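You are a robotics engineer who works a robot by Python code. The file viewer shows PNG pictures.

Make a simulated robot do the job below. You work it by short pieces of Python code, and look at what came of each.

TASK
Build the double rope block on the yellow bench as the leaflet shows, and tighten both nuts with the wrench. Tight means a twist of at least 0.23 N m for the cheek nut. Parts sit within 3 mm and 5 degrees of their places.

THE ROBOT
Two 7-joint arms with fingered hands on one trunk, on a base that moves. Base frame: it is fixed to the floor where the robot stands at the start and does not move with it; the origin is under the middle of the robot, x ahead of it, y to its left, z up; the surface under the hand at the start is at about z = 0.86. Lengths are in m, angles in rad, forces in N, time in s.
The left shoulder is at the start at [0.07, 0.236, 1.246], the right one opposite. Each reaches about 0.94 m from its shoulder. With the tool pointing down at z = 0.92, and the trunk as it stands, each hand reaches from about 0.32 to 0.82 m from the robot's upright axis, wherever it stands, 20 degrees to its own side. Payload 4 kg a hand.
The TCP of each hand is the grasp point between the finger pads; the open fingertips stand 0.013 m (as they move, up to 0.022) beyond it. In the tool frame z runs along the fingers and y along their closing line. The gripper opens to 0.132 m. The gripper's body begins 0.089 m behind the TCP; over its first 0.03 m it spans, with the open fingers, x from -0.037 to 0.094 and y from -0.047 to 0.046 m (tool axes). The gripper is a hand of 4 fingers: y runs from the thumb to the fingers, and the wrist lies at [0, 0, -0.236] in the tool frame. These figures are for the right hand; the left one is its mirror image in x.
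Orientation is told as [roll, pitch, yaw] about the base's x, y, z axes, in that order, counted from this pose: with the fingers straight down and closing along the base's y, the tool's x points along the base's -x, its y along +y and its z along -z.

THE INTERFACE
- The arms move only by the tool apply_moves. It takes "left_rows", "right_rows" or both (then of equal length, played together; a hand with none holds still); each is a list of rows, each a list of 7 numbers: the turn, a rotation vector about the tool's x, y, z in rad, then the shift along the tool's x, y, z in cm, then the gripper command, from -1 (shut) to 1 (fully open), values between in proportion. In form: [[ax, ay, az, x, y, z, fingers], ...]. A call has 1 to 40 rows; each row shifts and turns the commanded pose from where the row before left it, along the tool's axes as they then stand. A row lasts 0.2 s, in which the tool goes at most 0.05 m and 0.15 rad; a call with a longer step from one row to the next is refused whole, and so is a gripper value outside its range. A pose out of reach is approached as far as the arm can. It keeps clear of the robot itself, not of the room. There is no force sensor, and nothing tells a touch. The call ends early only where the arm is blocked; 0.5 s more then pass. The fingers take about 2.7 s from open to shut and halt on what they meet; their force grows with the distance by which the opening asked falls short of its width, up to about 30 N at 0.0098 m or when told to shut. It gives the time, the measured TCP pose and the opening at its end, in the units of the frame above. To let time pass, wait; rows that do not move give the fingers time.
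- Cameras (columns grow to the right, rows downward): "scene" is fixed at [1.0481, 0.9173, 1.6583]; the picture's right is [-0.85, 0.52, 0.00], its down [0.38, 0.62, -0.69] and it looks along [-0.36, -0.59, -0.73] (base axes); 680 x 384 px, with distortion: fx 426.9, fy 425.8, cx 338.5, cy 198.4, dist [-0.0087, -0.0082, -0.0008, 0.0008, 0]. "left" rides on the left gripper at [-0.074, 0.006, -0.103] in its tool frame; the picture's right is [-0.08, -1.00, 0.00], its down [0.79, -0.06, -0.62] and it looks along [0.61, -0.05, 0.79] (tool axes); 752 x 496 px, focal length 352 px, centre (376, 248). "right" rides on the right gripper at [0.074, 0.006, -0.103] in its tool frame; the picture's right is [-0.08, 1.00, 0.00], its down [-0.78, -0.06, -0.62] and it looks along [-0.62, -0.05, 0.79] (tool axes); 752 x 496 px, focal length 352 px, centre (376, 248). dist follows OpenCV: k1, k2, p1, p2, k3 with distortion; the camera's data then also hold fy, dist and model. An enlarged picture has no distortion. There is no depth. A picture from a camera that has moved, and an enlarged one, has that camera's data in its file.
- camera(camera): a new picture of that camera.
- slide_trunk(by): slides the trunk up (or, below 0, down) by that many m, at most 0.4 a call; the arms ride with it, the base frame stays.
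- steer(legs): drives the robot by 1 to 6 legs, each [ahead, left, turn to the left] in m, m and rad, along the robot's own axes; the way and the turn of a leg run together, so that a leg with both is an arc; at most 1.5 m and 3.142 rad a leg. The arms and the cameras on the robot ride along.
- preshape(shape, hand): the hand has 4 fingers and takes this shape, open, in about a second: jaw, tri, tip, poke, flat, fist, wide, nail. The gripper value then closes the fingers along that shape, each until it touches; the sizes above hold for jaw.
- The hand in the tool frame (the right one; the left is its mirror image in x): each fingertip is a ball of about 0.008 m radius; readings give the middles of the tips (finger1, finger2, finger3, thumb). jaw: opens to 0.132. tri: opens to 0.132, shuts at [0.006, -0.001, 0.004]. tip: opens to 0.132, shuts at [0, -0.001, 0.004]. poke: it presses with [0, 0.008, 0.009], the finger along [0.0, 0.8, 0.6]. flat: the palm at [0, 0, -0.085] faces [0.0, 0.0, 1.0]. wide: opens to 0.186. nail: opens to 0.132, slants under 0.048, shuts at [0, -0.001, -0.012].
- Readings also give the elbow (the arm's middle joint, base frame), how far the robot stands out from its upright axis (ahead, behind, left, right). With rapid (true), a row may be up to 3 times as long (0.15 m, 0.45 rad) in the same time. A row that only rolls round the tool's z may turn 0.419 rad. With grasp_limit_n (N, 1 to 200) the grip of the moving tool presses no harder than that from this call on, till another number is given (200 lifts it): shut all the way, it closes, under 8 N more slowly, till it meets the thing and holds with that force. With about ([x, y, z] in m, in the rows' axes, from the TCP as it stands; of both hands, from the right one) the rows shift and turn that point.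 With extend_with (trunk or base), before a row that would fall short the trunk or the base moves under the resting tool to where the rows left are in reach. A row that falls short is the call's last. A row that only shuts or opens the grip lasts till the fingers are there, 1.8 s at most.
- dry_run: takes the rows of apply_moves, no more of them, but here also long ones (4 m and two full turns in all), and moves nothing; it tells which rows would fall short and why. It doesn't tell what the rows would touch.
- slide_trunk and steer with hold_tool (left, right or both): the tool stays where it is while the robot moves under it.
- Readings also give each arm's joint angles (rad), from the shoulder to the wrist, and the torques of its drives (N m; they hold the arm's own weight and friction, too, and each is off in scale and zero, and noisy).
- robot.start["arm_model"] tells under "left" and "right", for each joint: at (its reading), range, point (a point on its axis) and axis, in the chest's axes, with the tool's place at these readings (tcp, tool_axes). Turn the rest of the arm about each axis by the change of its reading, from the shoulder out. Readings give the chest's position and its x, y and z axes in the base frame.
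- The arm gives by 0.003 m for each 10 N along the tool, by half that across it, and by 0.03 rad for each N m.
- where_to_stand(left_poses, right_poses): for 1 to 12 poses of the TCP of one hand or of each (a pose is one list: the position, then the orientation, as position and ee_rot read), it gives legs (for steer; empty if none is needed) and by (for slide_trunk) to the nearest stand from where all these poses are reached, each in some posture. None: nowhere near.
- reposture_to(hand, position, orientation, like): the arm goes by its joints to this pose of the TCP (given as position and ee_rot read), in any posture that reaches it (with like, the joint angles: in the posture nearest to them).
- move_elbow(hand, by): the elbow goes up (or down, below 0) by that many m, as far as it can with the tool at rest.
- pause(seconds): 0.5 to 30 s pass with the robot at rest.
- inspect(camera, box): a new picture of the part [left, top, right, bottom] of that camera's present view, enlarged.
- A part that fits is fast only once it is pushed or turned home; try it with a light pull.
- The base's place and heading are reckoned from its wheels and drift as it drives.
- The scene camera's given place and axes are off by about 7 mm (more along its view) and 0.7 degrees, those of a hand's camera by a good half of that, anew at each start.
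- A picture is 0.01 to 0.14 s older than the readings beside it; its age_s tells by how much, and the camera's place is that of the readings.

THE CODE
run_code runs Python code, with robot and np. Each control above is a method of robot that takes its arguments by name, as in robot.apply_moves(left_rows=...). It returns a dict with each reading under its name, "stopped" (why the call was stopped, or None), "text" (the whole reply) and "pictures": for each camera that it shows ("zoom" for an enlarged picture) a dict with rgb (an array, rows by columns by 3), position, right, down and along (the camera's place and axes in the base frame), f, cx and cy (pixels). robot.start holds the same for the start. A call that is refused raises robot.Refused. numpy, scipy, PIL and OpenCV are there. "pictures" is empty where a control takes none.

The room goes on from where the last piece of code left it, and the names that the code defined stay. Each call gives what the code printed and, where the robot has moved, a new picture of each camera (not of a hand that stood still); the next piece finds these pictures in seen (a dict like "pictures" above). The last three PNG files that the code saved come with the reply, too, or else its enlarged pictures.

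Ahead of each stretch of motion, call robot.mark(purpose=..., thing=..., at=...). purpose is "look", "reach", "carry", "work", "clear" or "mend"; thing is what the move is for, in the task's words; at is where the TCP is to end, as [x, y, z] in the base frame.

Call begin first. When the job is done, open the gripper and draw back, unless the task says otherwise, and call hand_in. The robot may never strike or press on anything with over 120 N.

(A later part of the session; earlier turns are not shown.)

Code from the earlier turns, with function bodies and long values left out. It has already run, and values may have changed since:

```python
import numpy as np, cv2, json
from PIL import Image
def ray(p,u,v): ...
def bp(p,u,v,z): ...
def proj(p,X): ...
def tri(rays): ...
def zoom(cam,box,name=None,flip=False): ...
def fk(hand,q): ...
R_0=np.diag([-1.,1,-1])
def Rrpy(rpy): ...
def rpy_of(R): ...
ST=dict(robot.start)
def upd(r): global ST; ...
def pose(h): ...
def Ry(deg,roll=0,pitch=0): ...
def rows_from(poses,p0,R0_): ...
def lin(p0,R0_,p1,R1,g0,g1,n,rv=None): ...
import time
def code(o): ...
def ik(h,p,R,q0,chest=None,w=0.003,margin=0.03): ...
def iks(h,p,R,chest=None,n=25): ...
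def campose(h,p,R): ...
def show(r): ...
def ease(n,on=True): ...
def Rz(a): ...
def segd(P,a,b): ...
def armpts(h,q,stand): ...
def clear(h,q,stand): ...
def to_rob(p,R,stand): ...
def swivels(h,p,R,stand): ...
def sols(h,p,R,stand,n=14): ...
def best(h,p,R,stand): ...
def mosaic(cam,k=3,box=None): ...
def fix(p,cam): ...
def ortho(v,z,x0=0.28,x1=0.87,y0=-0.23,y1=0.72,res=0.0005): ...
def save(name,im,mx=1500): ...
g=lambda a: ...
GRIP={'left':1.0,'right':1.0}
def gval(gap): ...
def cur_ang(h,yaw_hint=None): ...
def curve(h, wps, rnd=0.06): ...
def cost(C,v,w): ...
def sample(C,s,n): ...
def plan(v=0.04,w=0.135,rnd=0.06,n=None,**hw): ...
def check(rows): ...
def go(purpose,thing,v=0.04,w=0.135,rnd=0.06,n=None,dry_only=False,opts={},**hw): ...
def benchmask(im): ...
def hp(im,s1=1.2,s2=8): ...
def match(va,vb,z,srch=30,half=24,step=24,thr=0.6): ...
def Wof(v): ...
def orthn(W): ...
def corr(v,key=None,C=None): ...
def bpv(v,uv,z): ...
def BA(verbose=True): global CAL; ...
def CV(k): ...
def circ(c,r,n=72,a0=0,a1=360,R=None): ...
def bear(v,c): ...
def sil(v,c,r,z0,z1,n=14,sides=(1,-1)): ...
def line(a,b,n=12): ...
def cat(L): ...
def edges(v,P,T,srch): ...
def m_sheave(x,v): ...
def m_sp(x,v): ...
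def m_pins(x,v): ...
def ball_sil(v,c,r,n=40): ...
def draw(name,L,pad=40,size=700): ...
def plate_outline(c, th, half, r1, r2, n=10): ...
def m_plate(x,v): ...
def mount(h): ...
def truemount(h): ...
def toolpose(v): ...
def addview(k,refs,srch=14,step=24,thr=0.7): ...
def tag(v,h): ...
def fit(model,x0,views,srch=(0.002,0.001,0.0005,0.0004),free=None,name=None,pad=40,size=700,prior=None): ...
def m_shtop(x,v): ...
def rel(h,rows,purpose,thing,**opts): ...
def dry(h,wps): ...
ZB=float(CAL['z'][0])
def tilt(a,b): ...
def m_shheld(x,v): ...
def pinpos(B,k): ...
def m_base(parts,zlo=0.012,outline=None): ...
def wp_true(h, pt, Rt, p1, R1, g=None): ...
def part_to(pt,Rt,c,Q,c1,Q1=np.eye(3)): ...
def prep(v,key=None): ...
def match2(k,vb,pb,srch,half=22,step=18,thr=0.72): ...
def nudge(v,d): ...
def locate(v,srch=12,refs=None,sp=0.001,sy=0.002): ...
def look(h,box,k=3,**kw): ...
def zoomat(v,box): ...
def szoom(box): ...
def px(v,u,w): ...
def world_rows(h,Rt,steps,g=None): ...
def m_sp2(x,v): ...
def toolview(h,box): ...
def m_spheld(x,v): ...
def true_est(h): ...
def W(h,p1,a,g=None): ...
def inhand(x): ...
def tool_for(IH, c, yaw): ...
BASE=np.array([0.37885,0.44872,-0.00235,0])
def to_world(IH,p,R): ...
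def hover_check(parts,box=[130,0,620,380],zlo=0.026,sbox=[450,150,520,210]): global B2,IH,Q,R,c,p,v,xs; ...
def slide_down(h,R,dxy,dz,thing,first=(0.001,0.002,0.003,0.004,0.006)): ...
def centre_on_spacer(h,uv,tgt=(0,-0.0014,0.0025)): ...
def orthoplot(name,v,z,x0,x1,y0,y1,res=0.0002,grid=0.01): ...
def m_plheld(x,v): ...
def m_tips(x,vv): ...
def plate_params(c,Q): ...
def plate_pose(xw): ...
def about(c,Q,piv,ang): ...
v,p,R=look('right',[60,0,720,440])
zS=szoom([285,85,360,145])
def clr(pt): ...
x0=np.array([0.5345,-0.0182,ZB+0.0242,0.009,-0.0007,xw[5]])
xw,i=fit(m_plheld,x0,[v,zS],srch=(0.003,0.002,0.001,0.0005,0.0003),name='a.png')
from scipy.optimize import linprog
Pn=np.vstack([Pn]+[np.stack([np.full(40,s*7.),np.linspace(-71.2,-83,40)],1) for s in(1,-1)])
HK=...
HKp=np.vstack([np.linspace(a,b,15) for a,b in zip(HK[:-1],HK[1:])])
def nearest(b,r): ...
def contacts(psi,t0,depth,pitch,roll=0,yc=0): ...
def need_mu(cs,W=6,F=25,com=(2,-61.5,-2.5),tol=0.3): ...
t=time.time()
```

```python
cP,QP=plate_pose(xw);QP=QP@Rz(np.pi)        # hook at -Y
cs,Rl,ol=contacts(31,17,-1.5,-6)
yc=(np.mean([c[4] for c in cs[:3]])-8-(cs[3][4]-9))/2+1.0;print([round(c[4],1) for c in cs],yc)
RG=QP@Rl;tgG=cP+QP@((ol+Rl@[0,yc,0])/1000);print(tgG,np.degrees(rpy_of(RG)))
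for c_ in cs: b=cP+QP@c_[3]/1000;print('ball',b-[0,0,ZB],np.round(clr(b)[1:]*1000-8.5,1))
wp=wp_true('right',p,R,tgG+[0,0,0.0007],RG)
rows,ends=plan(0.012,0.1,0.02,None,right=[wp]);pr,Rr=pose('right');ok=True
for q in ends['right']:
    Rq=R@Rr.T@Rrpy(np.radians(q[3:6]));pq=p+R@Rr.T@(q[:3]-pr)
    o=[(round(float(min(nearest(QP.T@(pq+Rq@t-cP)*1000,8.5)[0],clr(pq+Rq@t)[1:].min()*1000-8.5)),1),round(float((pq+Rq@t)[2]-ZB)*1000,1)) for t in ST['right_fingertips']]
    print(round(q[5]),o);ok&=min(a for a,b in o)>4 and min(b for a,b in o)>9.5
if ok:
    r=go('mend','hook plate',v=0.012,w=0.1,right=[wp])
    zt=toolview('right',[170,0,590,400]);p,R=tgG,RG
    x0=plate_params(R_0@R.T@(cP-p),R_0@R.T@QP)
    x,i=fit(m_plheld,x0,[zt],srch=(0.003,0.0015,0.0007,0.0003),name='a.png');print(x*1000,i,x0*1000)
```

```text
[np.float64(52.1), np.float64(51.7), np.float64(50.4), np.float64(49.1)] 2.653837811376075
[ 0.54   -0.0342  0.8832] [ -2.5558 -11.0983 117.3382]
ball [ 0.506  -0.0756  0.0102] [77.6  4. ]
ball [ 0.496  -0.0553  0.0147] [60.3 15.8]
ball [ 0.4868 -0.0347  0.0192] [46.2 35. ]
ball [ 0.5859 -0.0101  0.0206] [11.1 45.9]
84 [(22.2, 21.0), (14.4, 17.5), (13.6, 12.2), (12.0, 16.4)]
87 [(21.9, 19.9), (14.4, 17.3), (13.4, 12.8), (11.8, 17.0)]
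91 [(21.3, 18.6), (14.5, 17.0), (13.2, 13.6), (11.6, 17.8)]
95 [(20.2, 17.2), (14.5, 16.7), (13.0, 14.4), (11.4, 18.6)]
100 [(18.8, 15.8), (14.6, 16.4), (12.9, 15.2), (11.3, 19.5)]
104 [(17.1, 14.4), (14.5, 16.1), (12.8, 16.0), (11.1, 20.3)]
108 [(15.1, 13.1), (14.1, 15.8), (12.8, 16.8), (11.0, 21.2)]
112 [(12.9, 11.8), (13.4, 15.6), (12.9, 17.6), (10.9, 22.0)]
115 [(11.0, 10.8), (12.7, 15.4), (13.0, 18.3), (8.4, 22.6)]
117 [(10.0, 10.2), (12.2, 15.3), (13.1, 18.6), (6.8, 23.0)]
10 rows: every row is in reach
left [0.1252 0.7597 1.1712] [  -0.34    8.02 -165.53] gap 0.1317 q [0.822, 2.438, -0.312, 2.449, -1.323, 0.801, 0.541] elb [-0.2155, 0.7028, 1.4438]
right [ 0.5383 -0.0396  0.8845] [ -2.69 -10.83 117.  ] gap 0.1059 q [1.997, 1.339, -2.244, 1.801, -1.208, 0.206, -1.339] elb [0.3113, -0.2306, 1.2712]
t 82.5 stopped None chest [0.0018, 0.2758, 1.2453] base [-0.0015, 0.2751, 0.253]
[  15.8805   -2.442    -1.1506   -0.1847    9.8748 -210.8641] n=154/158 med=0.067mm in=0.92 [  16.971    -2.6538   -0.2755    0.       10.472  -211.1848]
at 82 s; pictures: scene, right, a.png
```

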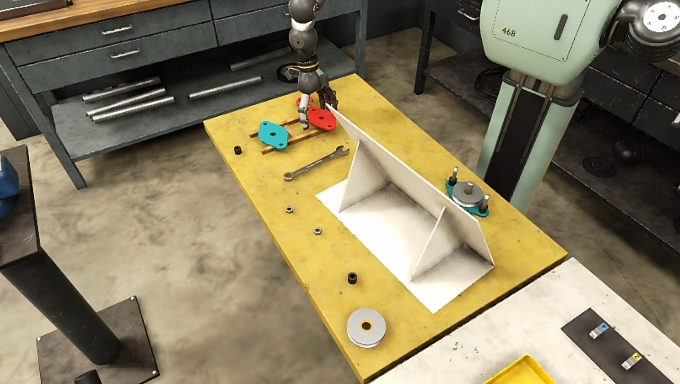

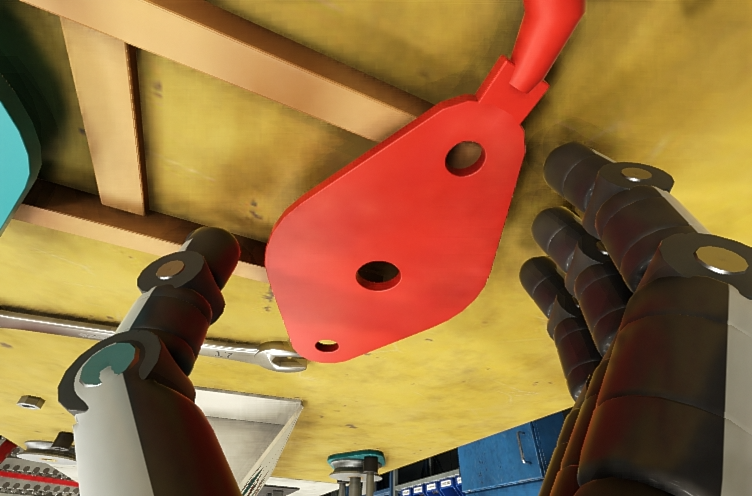

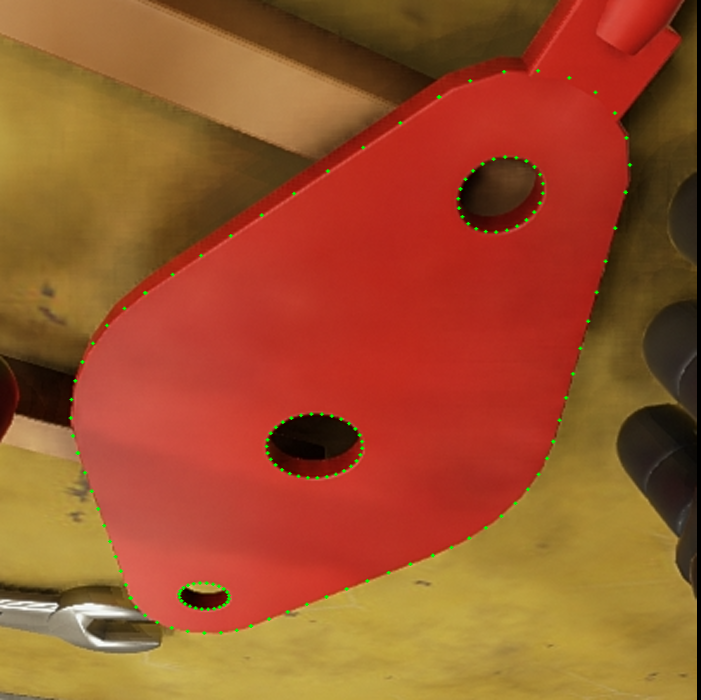

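```python
r=rel('right',[[0,0,0,0.08,0,0.12,GRIP['right']],[0,0,0,0,0,0,-1]],'mend','hook plate',grasp_limit_n=25)
time.sleep(1.0)
zt=toolview('right',[170,0,590,400])
x,i=fit(m_plheld,x+[0.001,0,0.001,0,0,0],[zt],srch=(0.003,0.0015,0.0007,0.0003),name='a.png');print(x*1000,i)
def report(x):
    c,Q=plate_pose(x)
    for t in ST['right_fingertips']:
        b=Q.T@(R_0@np.array(t)-c)*1000;print(np.round(b,1),round(nearest(b,8)[0],1))
report(x)
save('b.png',szoom([280,80,360,140])['rgb'])
```

```text
left [0.1249 0.7596 1.1712] [  -0.34    8.02 -165.53] gap 0.1317 q [0.822, 2.438, -0.312, 2.449, -1.323, 0.801, 0.541] elb [-0.2155, 0.7028, 1.4438]
right [ 0.5384 -0.0394  0.8825] [ -2.64 -10.71 116.94] gap 0.0796 q [1.991, 1.339, -2.246, 1.796, -1.203, 0.204, -1.34] elb [0.3113, -0.2306, 1.2712]
t 84.3 stopped None chest [0.0015, 0.2757, 1.2453] base [-0.0015, 0.2751, 0.253]
[[0.0226, 0.0477, 0.0048], [0.0, 0.0472, 0.0058], [-0.0228, 0.0433, 0.0049], [-0.0003, -0.0558, 0.0039]]
[  16.0312   -5.3454    0.2994    0.1385   10.4021 -214.2289] n=154/158 med=0.072mm in=0.91
[-24.1 -60.6  -9.2] -0.1
[-35.9 -41.3  -7.8] 0.7
[-44.8 -20.2  -4.5] -1.6
[50.7 14.5 -5.7] 1.9
at 84 s; pictures: scene, right, a.png, b.png
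```

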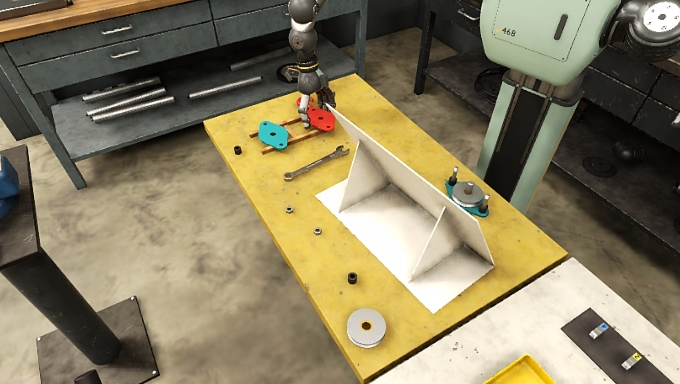

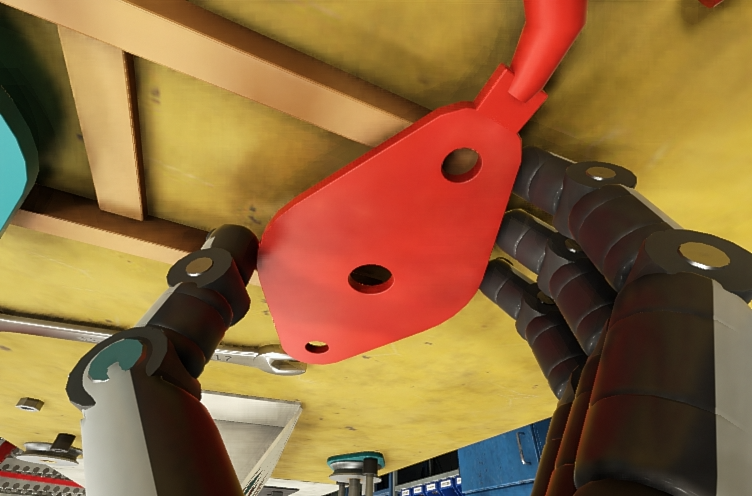

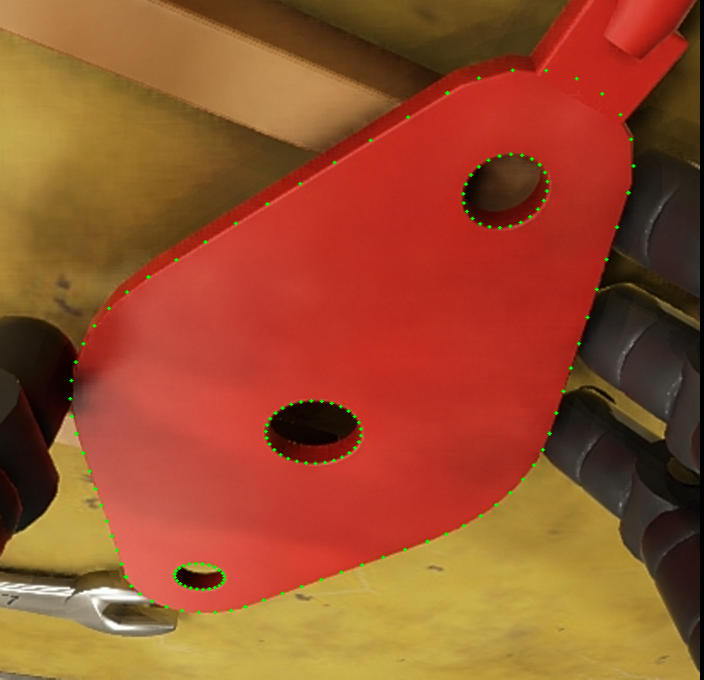

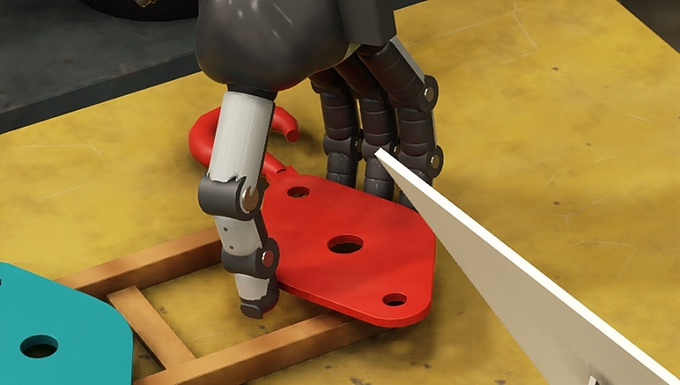

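```python
_,Rt=true_est('right')
r=rel('right',world_rows('right',Rt,[[0,0,d] for d in(0.0015,0.0025,0.004,0.004,0.004,0.002)]),'carry','hook plate')
time.sleep(1.0)
zt=toolview('right',[170,0,590,400]);xo=x
x,i=fit(m_plheld,x,[zt],srch=(0.004,0.002,0.001,0.0005,0.0003),name='a.png');print(x*1000,i,(x-xo)*1000);report(x)
print(ST['right_joint torques'])
save('b.png',szoom([280,70,370,140])['rgb'])
```

```text
left [0.1245 0.7598 1.1712] [  -0.34    8.14 -165.53] gap 0.1317 q [0.822, 2.438, -0.312, 2.449, -1.323, 0.801, 0.541] elb [-0.2174, 0.7053, 1.4432]
right [ 0.5397 -0.0386  0.9024] [ -2.64 -10.71 116.94] gap 0.0184 q [2.026, 1.349, -2.22, 1.81, -1.262, 0.218, -1.335] elb [0.3086, -0.2321, 1.2731]
t 86.0 stopped None chest [0.0016, 0.2765, 1.2449] base [-0.0014, 0.2752, 0.253]
[[0.0226, 0.011, 0.0013], [0.0003, 0.0105, 0.002], [-0.0224, 0.008, 0.0009], [-0.0002, -0.0062, -0.0042]]
[  13.4885   -5.4114    3.4546   -8.8348   21.991  -207.7276] n=78/158 med=0.219mm in=0.46 [-2.5427 -0.066   3.1552 -8.9733 11.5889  6.5013]
[  1.7 -38.3 -11. ] 16.2
[ -8.4 -18.8  -6.9] 18.7
[-16.6   1.7  -1.1] 18.2
[  7.  -11.1  -2.2] 23.4
[11.26, -9.63, 9.97, 4.05, 0.54, 0.08, -0.26]
at 87 s; pictures: scene, right, a.png, b.png
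```

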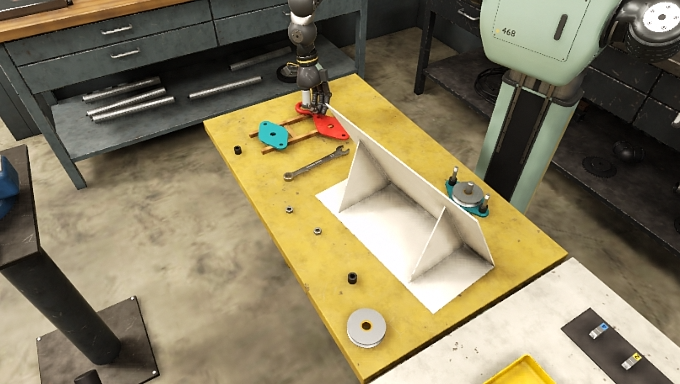

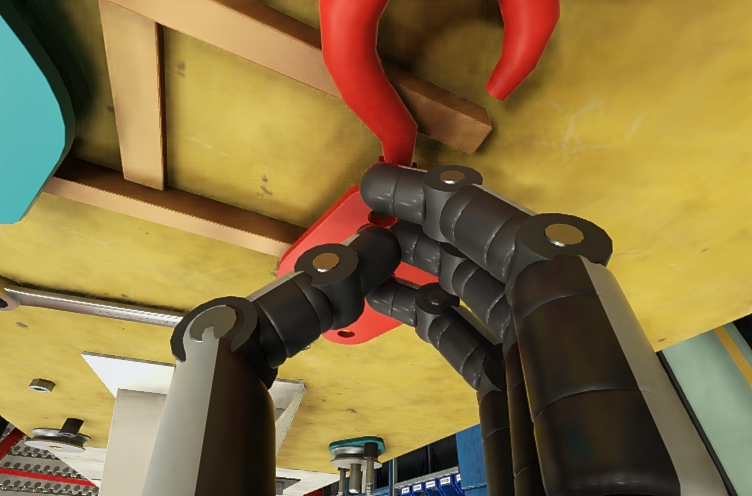

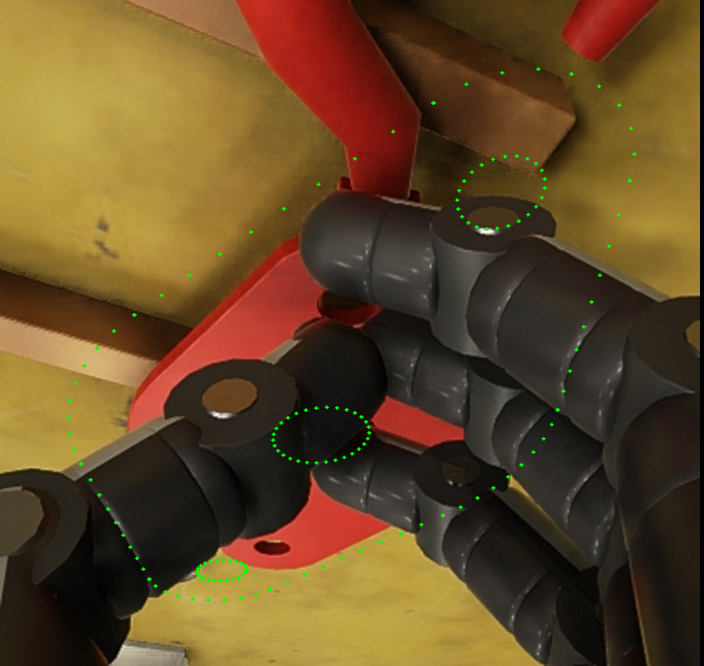

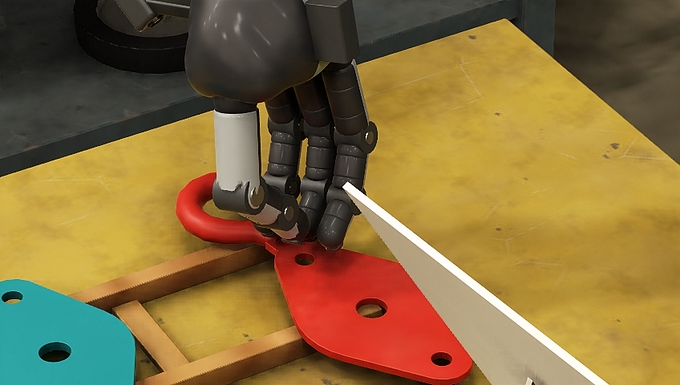

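```python
zS=szoom([285,85,365,150]);Image.fromarray(zS['rgb']).save('b.png')
v,p,R=look('right',[0,0,720,440])
save('c.png',v['rgb'])
```

```text
located n=1612 med=0.14mm d= [-0.65  0.06 -0.98  0.52 -0.88 -1.7 ] sd [0.06 0.04 0.03 0.05 0.04 0.11]
tcp [ 0.5398 -0.0342  0.901 ] [ -2.7  -10.69 117.22]
at 87 s; pictures: b.png, c.png
```

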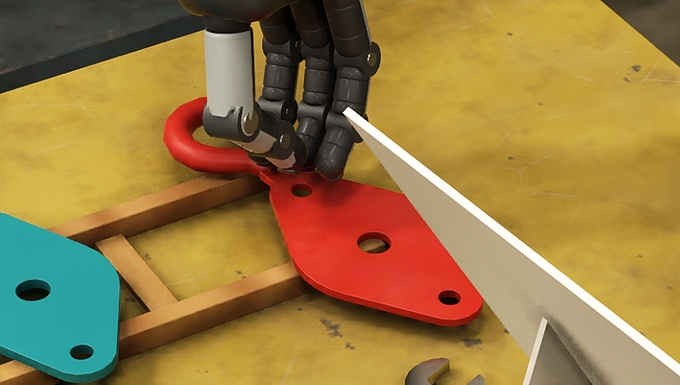

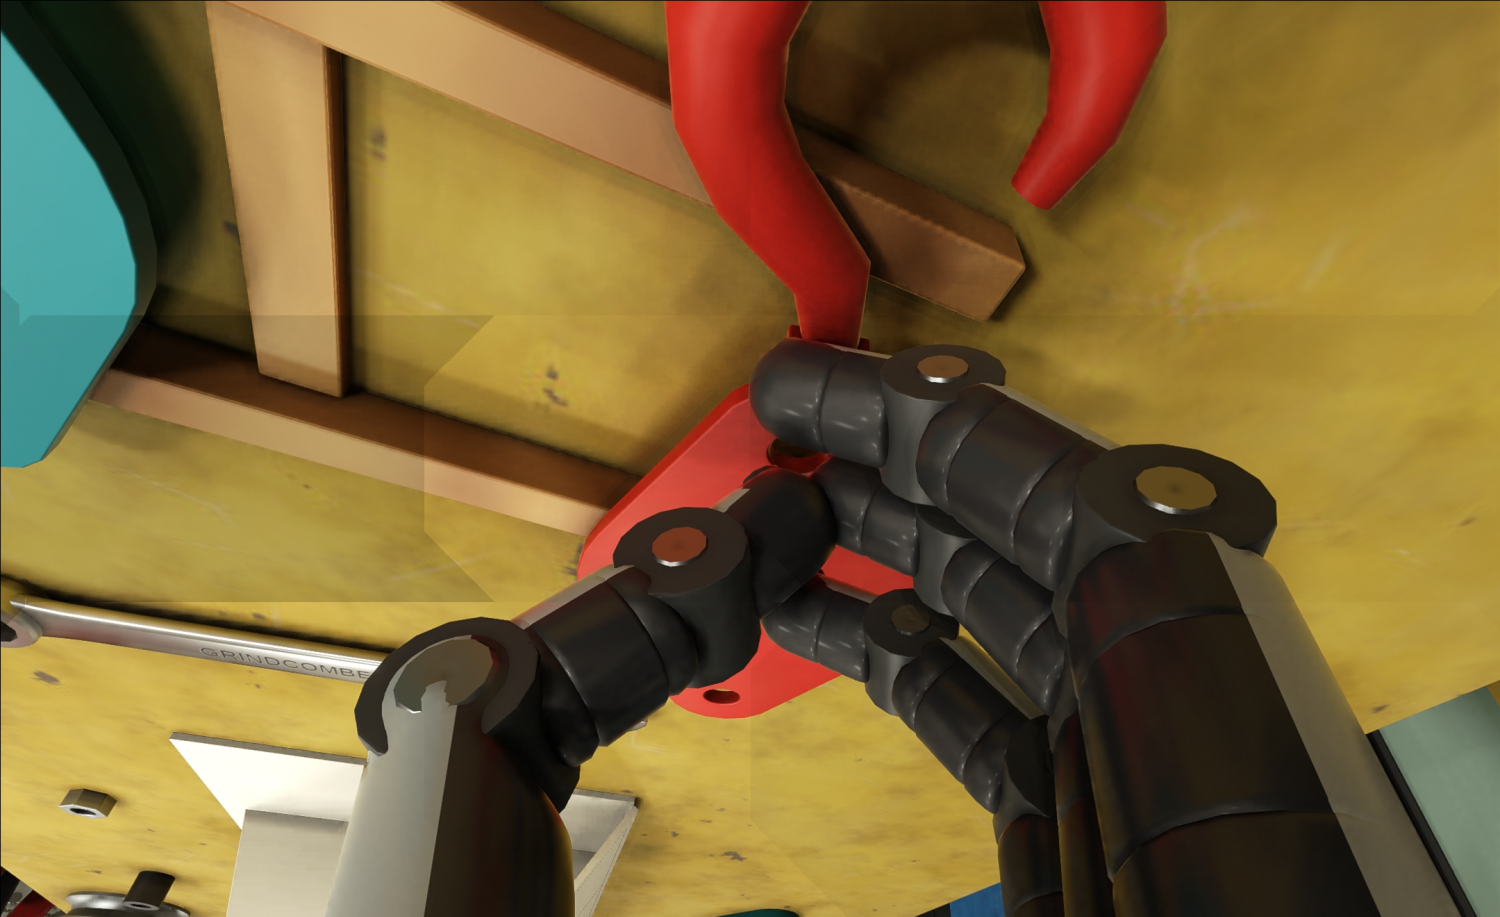

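```python
hs_=[bp(zS,*uv,ZB+0.02) for uv in[(301,190),(374,243),(449,297)]];print(hs_)
far_=tri([ray(zS,449,297),ray(v,721*1.44,696*1.44)]);print(far_)
d=hs_[2]-hs_[0];x0=np.array([*hs_[1][:2],ZB+0.0187,-0.003,0,np.arctan2(-d[0],d[1])/10])
xw,i=fit(m_plheld,x0,[zS,v],srch=(0.003,0.002,0.001,0.0005,0.0003),name='a.png');print(xw*1000,i,np.degrees(xw[3:]*10),'top over bench',xw[2]-ZB)
cP,QP=plate_pose(xw)
for s_ in(-56,0,56,61.5,77,100,120): print(s_,cP+QP@[0,-s_/1000,-0.005]-[0,0,ZB])
for t in ST['right_fingertips']: b=QP.T@(p+R@t-cP)*1000;print(np.round(b,1),round(nearest(b,8)[0],1))
orthoplot('b.png',zS,ZB+0.019,0.46,0.62,-0.14,0.12,0.00025)
```

```text
[array([ 0.5377, -0.0318,  0.8815]), array([0.5289, 0.0268, 0.8815]), array([0.5201, 0.0838, 0.8815])]
(array([0.5175, 0.0796, 0.8775]), [0.00010396884989413165, 0.00010396884989386902])
[527.8068  24.5747 880.0096  -4.5899  -0.5746  18.5731] n=220/316 med=0.090mm in=0.80 [-2.6298 -0.3292 10.6416] top over bench 0.01853255505981577
-56 [0.5175 0.0793 0.011 ]
0 [0.5278 0.0243 0.0135]
56 [ 0.5382 -0.0306  0.0161]
61.5 [ 0.5392 -0.036   0.0164]
77 [ 0.542  -0.0512  0.0171]
100 [ 0.5463 -0.0738  0.0182]
120 [ 0.55   -0.0935  0.0191]
[ -3.3 -84.7  11.1] 2.1
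[ -9.1 -63.6  15.6] 8.3
[-13.1 -42.   22. ] 16.9
[  6.8 -60.   22.7] 16.4
at 87 s; pictures: a.png, b.png
```

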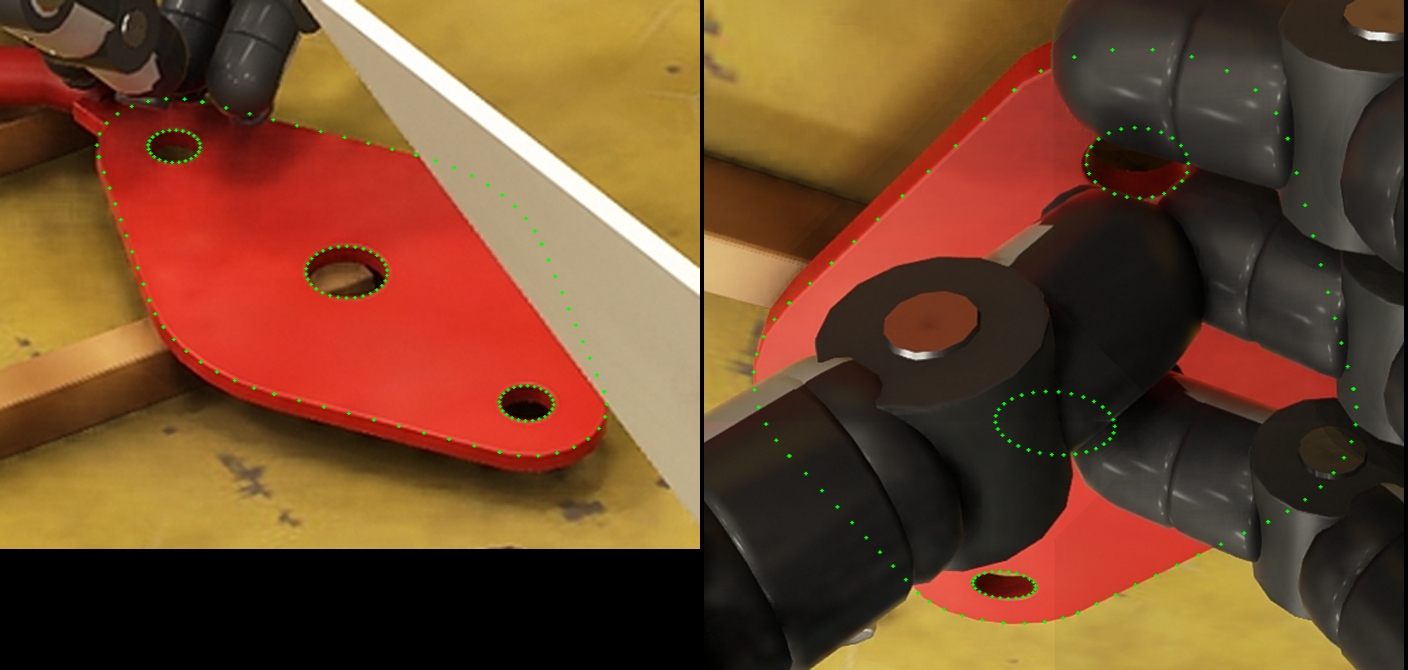

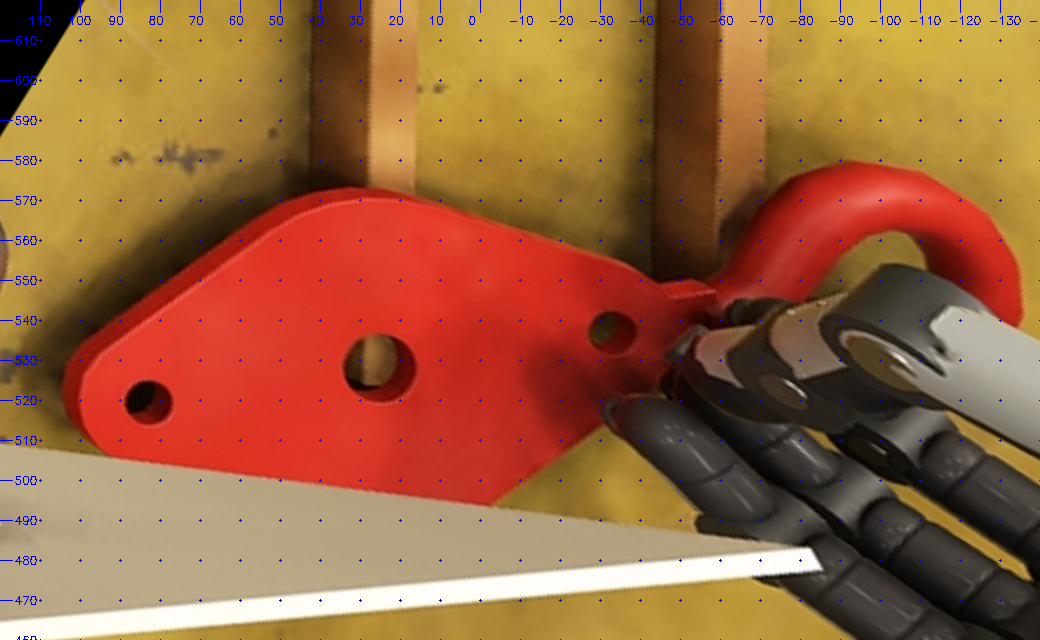

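```python
t_,M_=truemount('right')
def tool_bp(u,w,xp):
    d=M_@[(u-375.5)/352.5,(w-247.5)/352.5,1];return (t_+d*(xp-t_[0])/d[0])*1000
for nm,uv,xp,tip in [('spacer f2 DIP',(479,240),0.0105,(14,5.3)),('spacer f2 PIP',(564,314),0.0115,None),('spacer th IP',(289,257),0.0115,(-17.1,3.2)),('spacer th MCP',(184,329),0.0125,None),
    ('gap38 f2',(517,241),0.0105,(26.8,5)),('gap38 th',(260,260),0.0115,(-29,4.2)),
    ('sheave f1',(560,170),0.0335,(34.6,5)),('sheave th',(222,266),0.0115,(-44,4.5)),
    ('plate3 f1',(600,174),0.0335,(47.7,4.8)),('plate3 th',(199,267),0.0115,(-55.8,3.9)),('gap95 f1',(625,175),0.0335,(55.8,5)),('gap95 th',(184,269),0.0115,(-56.7,4)),
    ('shut f1',(452,177),0.0335,(11,1.3)),('shut th',(326,261),0.0115,(-6.2,-4.2))]:
    P=tool_bp(*uv,xp);print(nm,np.round(P,1),'' if tip is None else 'slant %.0f len %.0f'%(np.degrees(np.arctan2(abs(P[1]-tip[0]),tip[1]-P[2])),np.hypot(P[1]-tip[0],tip[1]-P[2])))
D=[([2.107,-0.051,-1.859,1.243,-1.461,0.604,1.248],[20.42,3.26,7.94,0.92,0.21,-0.05,-0.15]),([1.986,0.176,-2.232,2.101,-0.873,0.082,0.419],[17.6,0.51,7.62,3.53,0.07,-0.2,-0.17]),
([1.962,1.079,-2.278,1.88,-1.372,0.01,-0.438],[14.78,-6.34,8.53,4.53,-0.32,-0.15,-0.2]),([2.026,1.349,-2.22,1.81,-1.262,0.218,-1.335],[11.26,-9.63,9.97,4.05,0.54,0.08,-0.26]),([1.997,1.168,-2.231,1.808,-1.281,0.094,-0.784],[14.83,-9.01,10.28,3.66,0.15,0.07,-0.16])]
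def greg(h,q):
    p,R,pp,ax=fk(h,q);cols=[]
    for pt,last in[(pp[3],3),(pp[4],4),(pp[5],5),(p,7)]:
        cols.append([np.cross(pt-pp[j],[0,0,1.])@ax[j] if j<last else 0 for j in range(7)])
    return np.array(cols).T
A=np.vstack([greg('right',q) for q,_ in D[:4]]);b=np.concatenate([t for _,t in D[:4]]);w=np.linalg.lstsq(A,b,rcond=None)[0];print(w)
for q,t in D: print(np.round(t-greg('right',q)@w,2),np.round(greg('right',q)[:,3],2))
```

```text
spacer f2 DIP [ 10.5  30.  -14.2] slant 39 len 25
spacer f2 PIP [ 11.5  42.2 -44.9] 
spacer th IP [ 11.5 -27.  -17.9] slant 25 len 23
spacer th MCP [ 12.5 -47.2 -44.4] 
gap38 f2 [ 10.5  40.8 -15.8] slant 34 len 25
gap38 th [ 11.5 -35.7 -18.5] slant 16 len 24
sheave f1 [ 33.5  47.2 -17.3] slant 29 len 26
sheave th [ 11.5 -46.8 -20.2] slant 6 len 25
plate3 f1 [ 33.5  55.2 -20.9] slant 16 len 27
plate3 th [ 11.5 -53.9 -20. ] slant 5 len 24
gap95 f1 [ 33.5  60.3 -22.2] slant 9 len 28
gap95 th [ 11.5 -58.3 -20.5] slant 4 len 25
shut f1 [ 33.5  20.4 -16.9] slant 27 len 20
shut th [ 11.5 -15.5 -20.8] slant 29 len 19
[ 39.4203  66.6328 -59.1083  14.3578]
[ 1.03 -1.34  1.18  4.27  0.21 -0.04 -0.15] [ 0.47  0.15  0.22 -0.17  0.   -0.    0.  ]
[-1.86 -0.48  1.94  4.34  0.07 -0.17 -0.17] [ 0.33  0.08  0.23 -0.05  0.   -0.    0.  ]
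[-0.89 -0.63  1.16  5.19 -0.34  0.04 -0.2 ] [ 0.36 -0.08  0.23 -0.03 -0.06 -0.01 -0.  ]
[-0.22 -1.68  2.31  4.32  0.56 -0.5  -0.26] [ 0.37 -0.09  0.32 -0.01  0.03  0.04  0.  ]
[ 0.33 -2.28  2.68  4.36  0.15  0.08 -0.16] [ 0.4  -0.08  0.3  -0.04 -0.   -0.   -0.  ]
at 87 s; pictures: none, as the robot has not moved
```

```python
from scipy.spatial import cKDTree
HK=np.array([[0,-80,3.6],[1.5,-96,4.8],[14,-108,6.2],[20,-121,7.5],[16,-137,8],[2,-145,8.5],[-15,-139,7.5],[-23,-126,6],[-22,-113,4]])
HKp=np.vstack([np.linspace(a,b,15) for a,b in zip(HK[:-1],HK[1:])]);HC=np.c_[HKp[:,:2],np.full(len(HKp),-2.5)]
TR=cKDTree(Pn)
def near_many(Bs,r):
    d2,i=TR.query(Bs[:,:2]);z=np.clip(Bs[:,2],-5,0);C=np.c_[Pn[i],z];d=np.linalg.norm(C-Bs,axis=1)-r;k=d.argmin();best=(d[k],C[k],Bs[k])
    dd=np.linalg.norm(HC[None]-Bs[:,None],axis=2)-HKp[None,:,2]-r;k,j=np.unravel_index(dd.argmin(),dd.shape)
    if dd[k,j]<best[0]: u=Bs[k]-HC[j];best=(dd[k,j],HC[j]+u/np.linalg.norm(u)*HKp[j,2],Bs[k])
    return best
def slant(y,thumb): return np.radians(np.interp(y,[10,17,29,44,57],[28,25,16,6,2]) if thumb else np.interp(y,[8,14,27,35,48,56],[42,39,34,29,16,9]))
LS=np.linspace(0,22,23)
def contacts(psi,t0,depth,pitch,roll=0,use=(0,1,2,3)):
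    R=Ry(90+psi,roll,pitch);o=R@[t0,0,0];o[2]=depth;out=[]
    for k,(tx,s,tz,r) in enumerate([(23,1,5,8),(0,1,5,8),(-23,1,5,8),(0,-1,3.5,9)]):
        y=75.
        while y>6 and k in use:
            a=slant(y,k==3);Bs=o+np.c_[np.full(23,tx),s*(y+LS*np.sin(a)),tz-LS*np.cos(a)]@R.T;d,c,b=near_many(Bs,r)
            if d<0.05: break
            y-=max(d*0.9,0.05)
        out.append((c,(c-b)/np.linalg.norm(c-b),-s*R[:,1],Bs[0],y) if (y>6 and k in use) else None)
    return out,R,o
t=time.time()
print('try2',need_mu(contacts(0,13,-1.2,0,use=(1,2,3))[0],W=2.5,F=20)[0],'try3',need_mu(contacts(32.7,16,-2,-6)[0],W=0.5,F=25)[0],need_mu(contacts(32.7,16,-2,-6)[0],W=2.5,F=25)[0])
for t0 in(72,76,79):
  for pitch in(0,8,14,20):
    o=[]
    for depth in(2,0,-2,-4):
        cs,_,_=contacts(0,t0,depth,pitch);o.append((round(need_mu(cs,W=2.5,F=12)[0],2),round(need_mu(cs,W=6,F=12)[0],2)))
    print(t0,pitch,o,[None if c is None else round(float(c[4])) for c in cs])
print(time.time()-t)
```

```text
try2 0.75 try3 0.296875 0.296875
72 0 [(0.61, 0.69), (0.62, 0.7), (0.66, 0.7), (0.73, 0.69)] [10, 18, 30, 20]
72 8 [(0.64, 0.7), (0.62, 0.72), (0.64, 0.7), (0.66, 0.61)] [11, 18, 29, 20]
72 14 [(0.62, 0.66), (0.58, 0.64), (0.58, 0.61), (0.58, 0.56)] [11, 18, 28, 21]
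72 20 [(0.66, 0.67), (0.58, 0.62), (0.55, 0.58), (0.55, 0.52)] [11, 20, 27, 22]
76 0 [(0.88, 0.94), (0.88, 0.95), (0.91, 0.97), (0.97, 0.97)] [9, 14, 28, 16]
76 8 [(0.86, 0.91), (0.88, 0.94), (0.86, 0.92), (0.86, 0.89)] [11, 14, 26, 16]
76 14 [(0.89, 0.94), (0.88, 0.95), (0.84, 0.92), (0.8, 0.81)] [11, 15, 25, 17]
76 20 [(0.77, 0.78), (0.72, 0.77), (0.69, 0.73), (0.67, 0.66)] [11, 17, 25, 19]
79 0 [(0.2, 0.42), (0.27, 0.42), (0.33, 0.41), (0.42, 0.41)] [23, 14, 27, 16]
79 8 [(0.28, 0.3), (0.22, 0.31), (0.33, 0.33), (0.47, 0.48)] [25, 14, 25, 16]
79 14 [(0.27, 0.44), (0.23, 0.5), (0.31, 0.55), (0.42, 0.59)] [11, 14, 24, 16]
79 20 [(0.88, 0.91), (0.84, 0.89), (0.8, 0.86), (0.75, 0.81)] [11, 14, 23, 17]
12.169886350631714
at 87 s; pictures: none, as the robot has not moved
```

```python
orthoplot('a.png',v,ZB+0.0136,0.49,0.62,-0.12,0.04,0.00016)
for psi in(0,-4,-8):
  for t0 in(78,80,82):
    o=[]
    for depth,pitch in[(0,12),(0,15),(-1.5,15),(1,12)]:
        cs,_,_=contacts(psi,t0,depth,pitch);o.append((round(need_mu(cs,W=2.5,F=12)[0],2),round(need_mu(cs,W=5,F=12)[0],2)))
    print(psi,t0,o,[None if c is None else np.round(c[3]).tolist() for c in cs])
```

```text
0 78 [(0.23, 0.41), (0.22, 0.39), (0.3, 0.47), (0.2, 0.38)] [[-10.0, -100.0, 1.0], [-15.0, -77.0, -4.0], [-28.0, -55.0, -9.0], [16.0, -77.0, -2.0]]
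0 80 [(0.33, 0.28), (0.23, 0.42), (0.31, 0.5), (0.38, 0.28)] [[-25.0, -102.0, 1.0], [-15.0, -79.0, -4.0], [-27.0, -57.0, -9.0], [16.0, -79.0, -2.0]]
0 82 [(0.22, 0.25), (0.3, 0.25), (0.27, 0.27), (0.25, 0.23)] [[-29.0, -104.0, 1.0], [-15.0, -81.0, -4.0], [-26.0, -59.0, -9.0], [16.0, -81.0, -2.0]]
-4 78 [(0.97, 1.02), (0.97, 1.02), (1.06, 1.17), (0.94, 1.0)] [None, [-15.0, -76.0, -4.0], [-29.0, -53.0, -9.0], [16.0, -78.0, -2.0]]
-4 80 [(0.91, 0.98), (0.91, 0.98), (1.02, 1.17), (0.92, 1.02)] [None, [-15.0, -78.0, -4.0], [-27.0, -55.0, -9.0], [16.0, -80.0, -2.0]]
-4 82 [(0.23, 0.27), (0.95, 1.06), (0.3, 0.3), (0.28, 0.25)] [[-26.0, -102.0, 1.0], [-15.0, -80.0, -4.0], [-26.0, -57.0, -9.0], [16.0, -82.0, -2.0]]
-8 78 [(9, 9), (9, 9), (9, 9), (9, 9)] [None, None, [-30.0, -51.0, -9.0], [16.0, -80.0, -2.0]]
-8 80 [(9, 9), (9, 9), (9, 9), (9, 9)] [None, None, [-28.0, -53.0, -9.0], [16.0, -82.0, -2.0]]
-8 82 [(0.39, 0.36), (9, 9), (9, 9), (0.38, 0.38)] [[-23.0, -102.0, 1.0], None, [-27.0, -55.0, -9.0], [16.0, -84.0, -2.0]]
at 87 s; pictures: a.png
```

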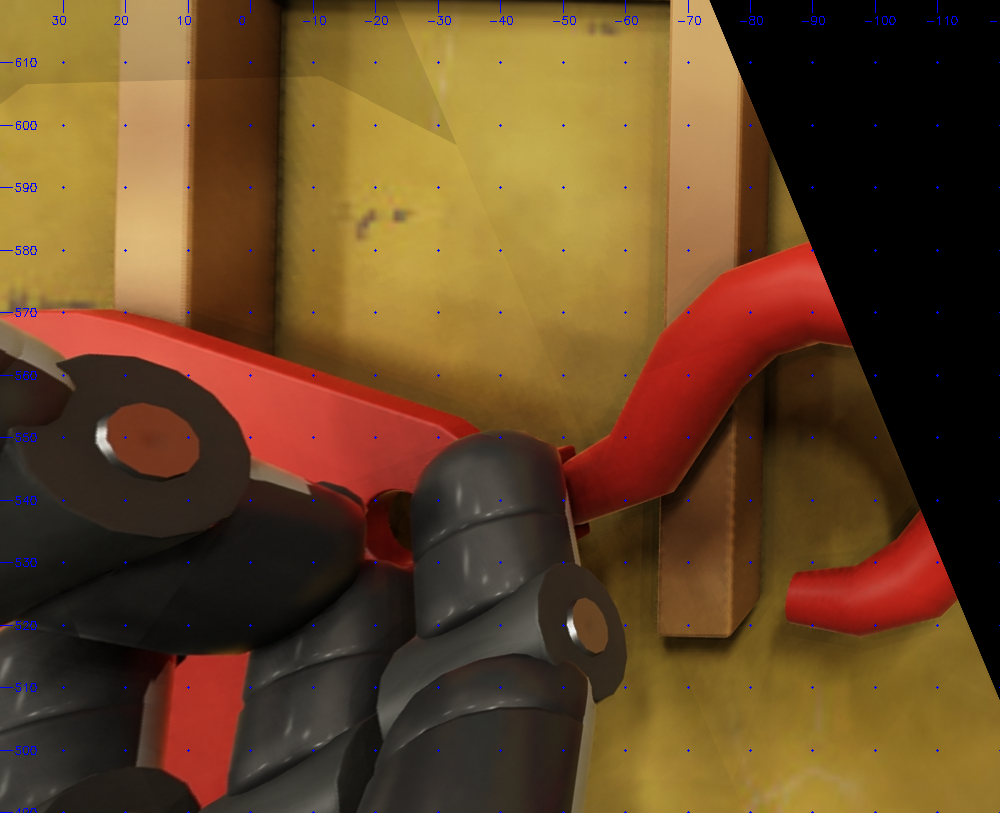

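```python
cs,Rl,ol=contacts(0,78,-0.3,13.5);print([None if c is None else np.round(c[3],1).tolist() for c in cs],need_mu(cs,W=2.5,F=12)[0],need_mu(cs,W=5,F=12)[0])
RG=QP@Rl;tgG=cP+QP@((ol+Rl@[0,0.5,0])/1000);print(tgG,np.degrees(rpy_of(RG)))
GRIP['right']=gval(0.052)
hov=tgG+[0,0,0.026]
r=go('mend','hook plate',v=0.008,w=0.09,rnd=0.01,right=[wp_true('right',p,R,p+[0,-0.003,0.012],R),wp_true('right',p,R,hov,RG)])
print(ST['right_fingertips'])
v,p,R=look('right',[60,0,720,496]);zS=szoom([285,85,365,150])
xw,i=fit(m_plheld,xw,[zS,v],srch=(0.002,0.001,0.0005,0.0003),name='a.png');print(xw*1000,i,np.degrees(xw[3:]*10),'top over bench',xw[2]-ZB)
```

```text
[[-10.6, -99.4, 0.2], [-15.0, -77.0, -5.2], [-26.6, -54.6, -10.5], [16.0, -76.7, -3.7]] 0.25 0.40625
[ 0.5413 -0.05    0.8832] [  0.1687  16.1453 100.6848]
10 rows: every row is in reach
left [0.1249 0.7601 1.1711] [  -0.34    8.02 -165.53] gap 0.1317 q [0.824, 2.438, -0.312, 2.449, -1.323, 0.801, 0.539] elb [-0.2142, 0.7036, 1.4417]
right [ 0.5401 -0.0545  0.9096] [  0.4   15.81 100.44] gap 0.0522 q [1.988, 1.121, -2.217, 1.946, -1.47, -0.11, -0.716] elb [0.3617, -0.1863, 1.2958]
t 89.2 stopped None chest [0.0011, 0.2764, 1.2444] base [-0.0015, 0.2751, 0.253]
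[[0.0231, 0.0342, 0.0049], [-0.0002, 0.0343, 0.0051], [-0.0231, 0.0345, 0.0054], [0.0003, -0.0369, 0.0033]]
located n=49 med=0.19mm d= [-0.61 -0.03 -0.04 -0.07  0.17 -0.73] sd [0.28 0.25 0.19 0.96 1.16 0.7 ]
tcp [ 0.5419 -0.051   0.9094] [  0.4   15.84 100.85]
[527.9107  24.7492 880.1179  -4.8208  -0.7634  18.9215] n=282/316 med=0.109mm in=0.82 [-2.7621 -0.4374 10.8412] top over bench 0.018640879241638597
at 89 s; pictures: scene, right, a.png
```

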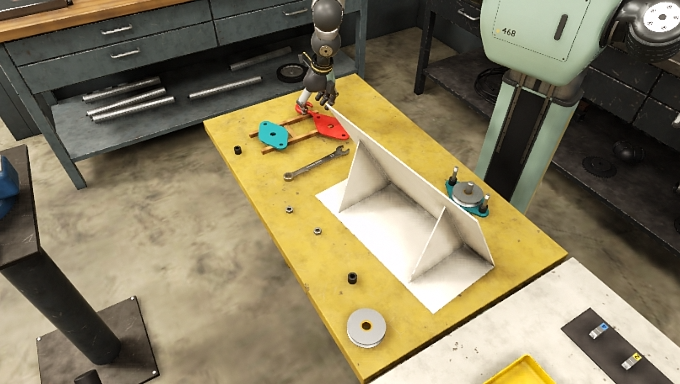

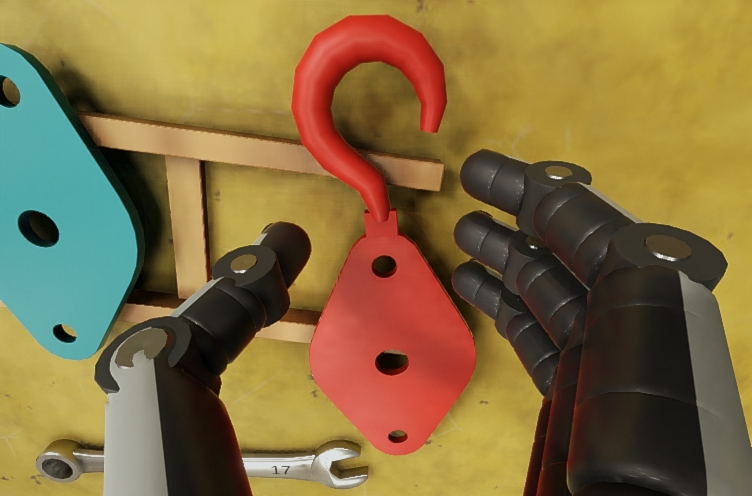

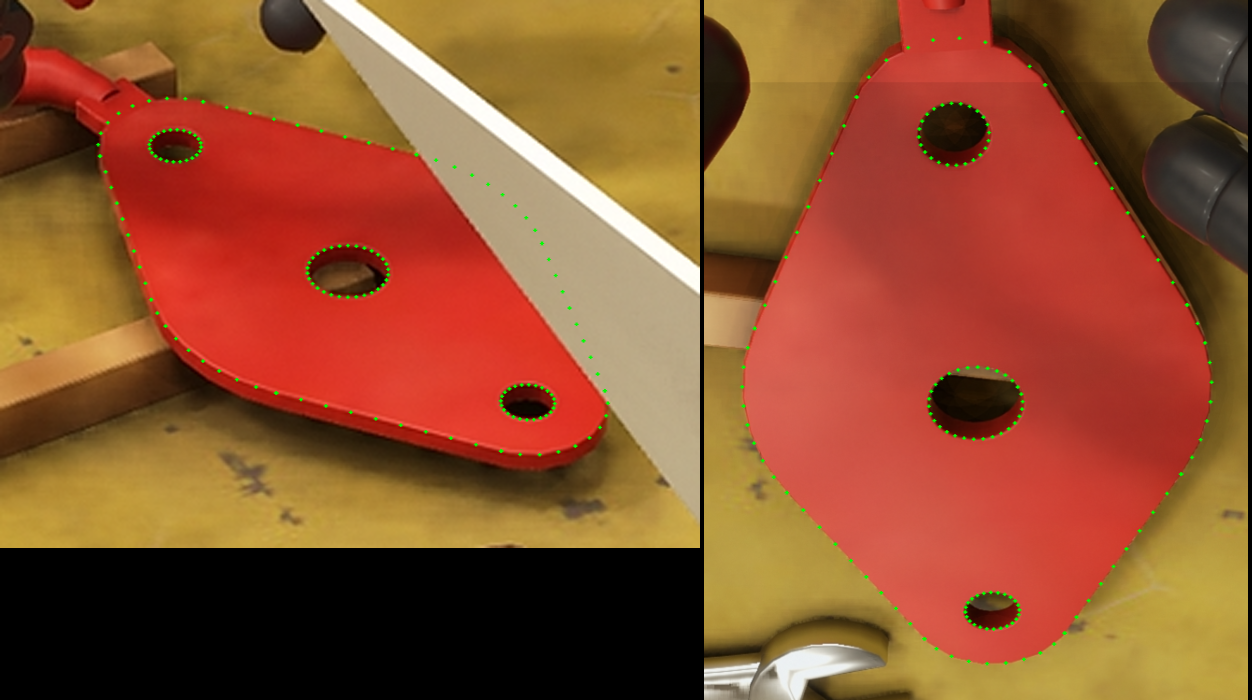

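```python
cP,QP=plate_pose(xw);RG=QP@Rl;tgG=cP+QP@((ol+Rl@[0,0.5,0])/1000)
QA=Rz(BASE[2]*10);RA=QA@Rl;pA=np.array([BASE[0],BASE[1],ZB+0.0288])+QA@ol/1000
go('carry','x',dry_only=True,right=[W('right',tgG+[0,0,0.08],RG),W('right',[0.42,0.15,0.97],RA),W('right',pA+[0,0,0.07],RA),W('right',pA,RA)])
r=go('mend','hook plate',v=0.008,right=[wp_true('right',p,R,tgG,RG)])
zt=toolview('right',[170,150,590,496])
x0=plate_params(R_0@RG.T@(cP-tgG),R_0@RG.T@QP)
x,i=fit(m_plheld,x0,[zt],srch=(0.003,0.0015,0.0007,0.0003),name='a.png');print(x*1000,i,x0*1000);report(x)
```

```text
16 rows: every row is in reach
6 rows: every row is in reach
left [0.1249 0.7602 1.1709] [  -0.34    8.02 -165.53] gap 0.1317 q [0.827, 2.433, -0.323, 2.457, -1.319, 0.789, 0.546] elb [-0.214, 0.7044, 1.4469]
right [ 0.5404 -0.053   0.8825] [ -0.06  16.1  100.5 ] gap 0.0522 q [1.923, 1.101, -2.243, 1.929, -1.396, -0.161, -0.705] elb [0.3698, -0.18, 1.2941]
t 90.7 stopped None chest [0.0015, 0.2767, 1.2495] base [-0.0015, 0.2751, 0.253]
[  73.9908   -1.207    18.0239   -0.1019  -23.7843 -157.0918] n=143/158 med=0.076mm in=0.88 [  73.6792   -0.5      17.9973   -0.      -23.5619 -157.0796]
[-35.4 -99.8   0.6] 7.1
[-35.5 -77.2  -5.1] 16.6
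[-35.7 -55.  -10.7] 7.5
[ 35.7 -77.2  -3.3] 16.8
at 91 s; pictures: scene, right, a.png
```

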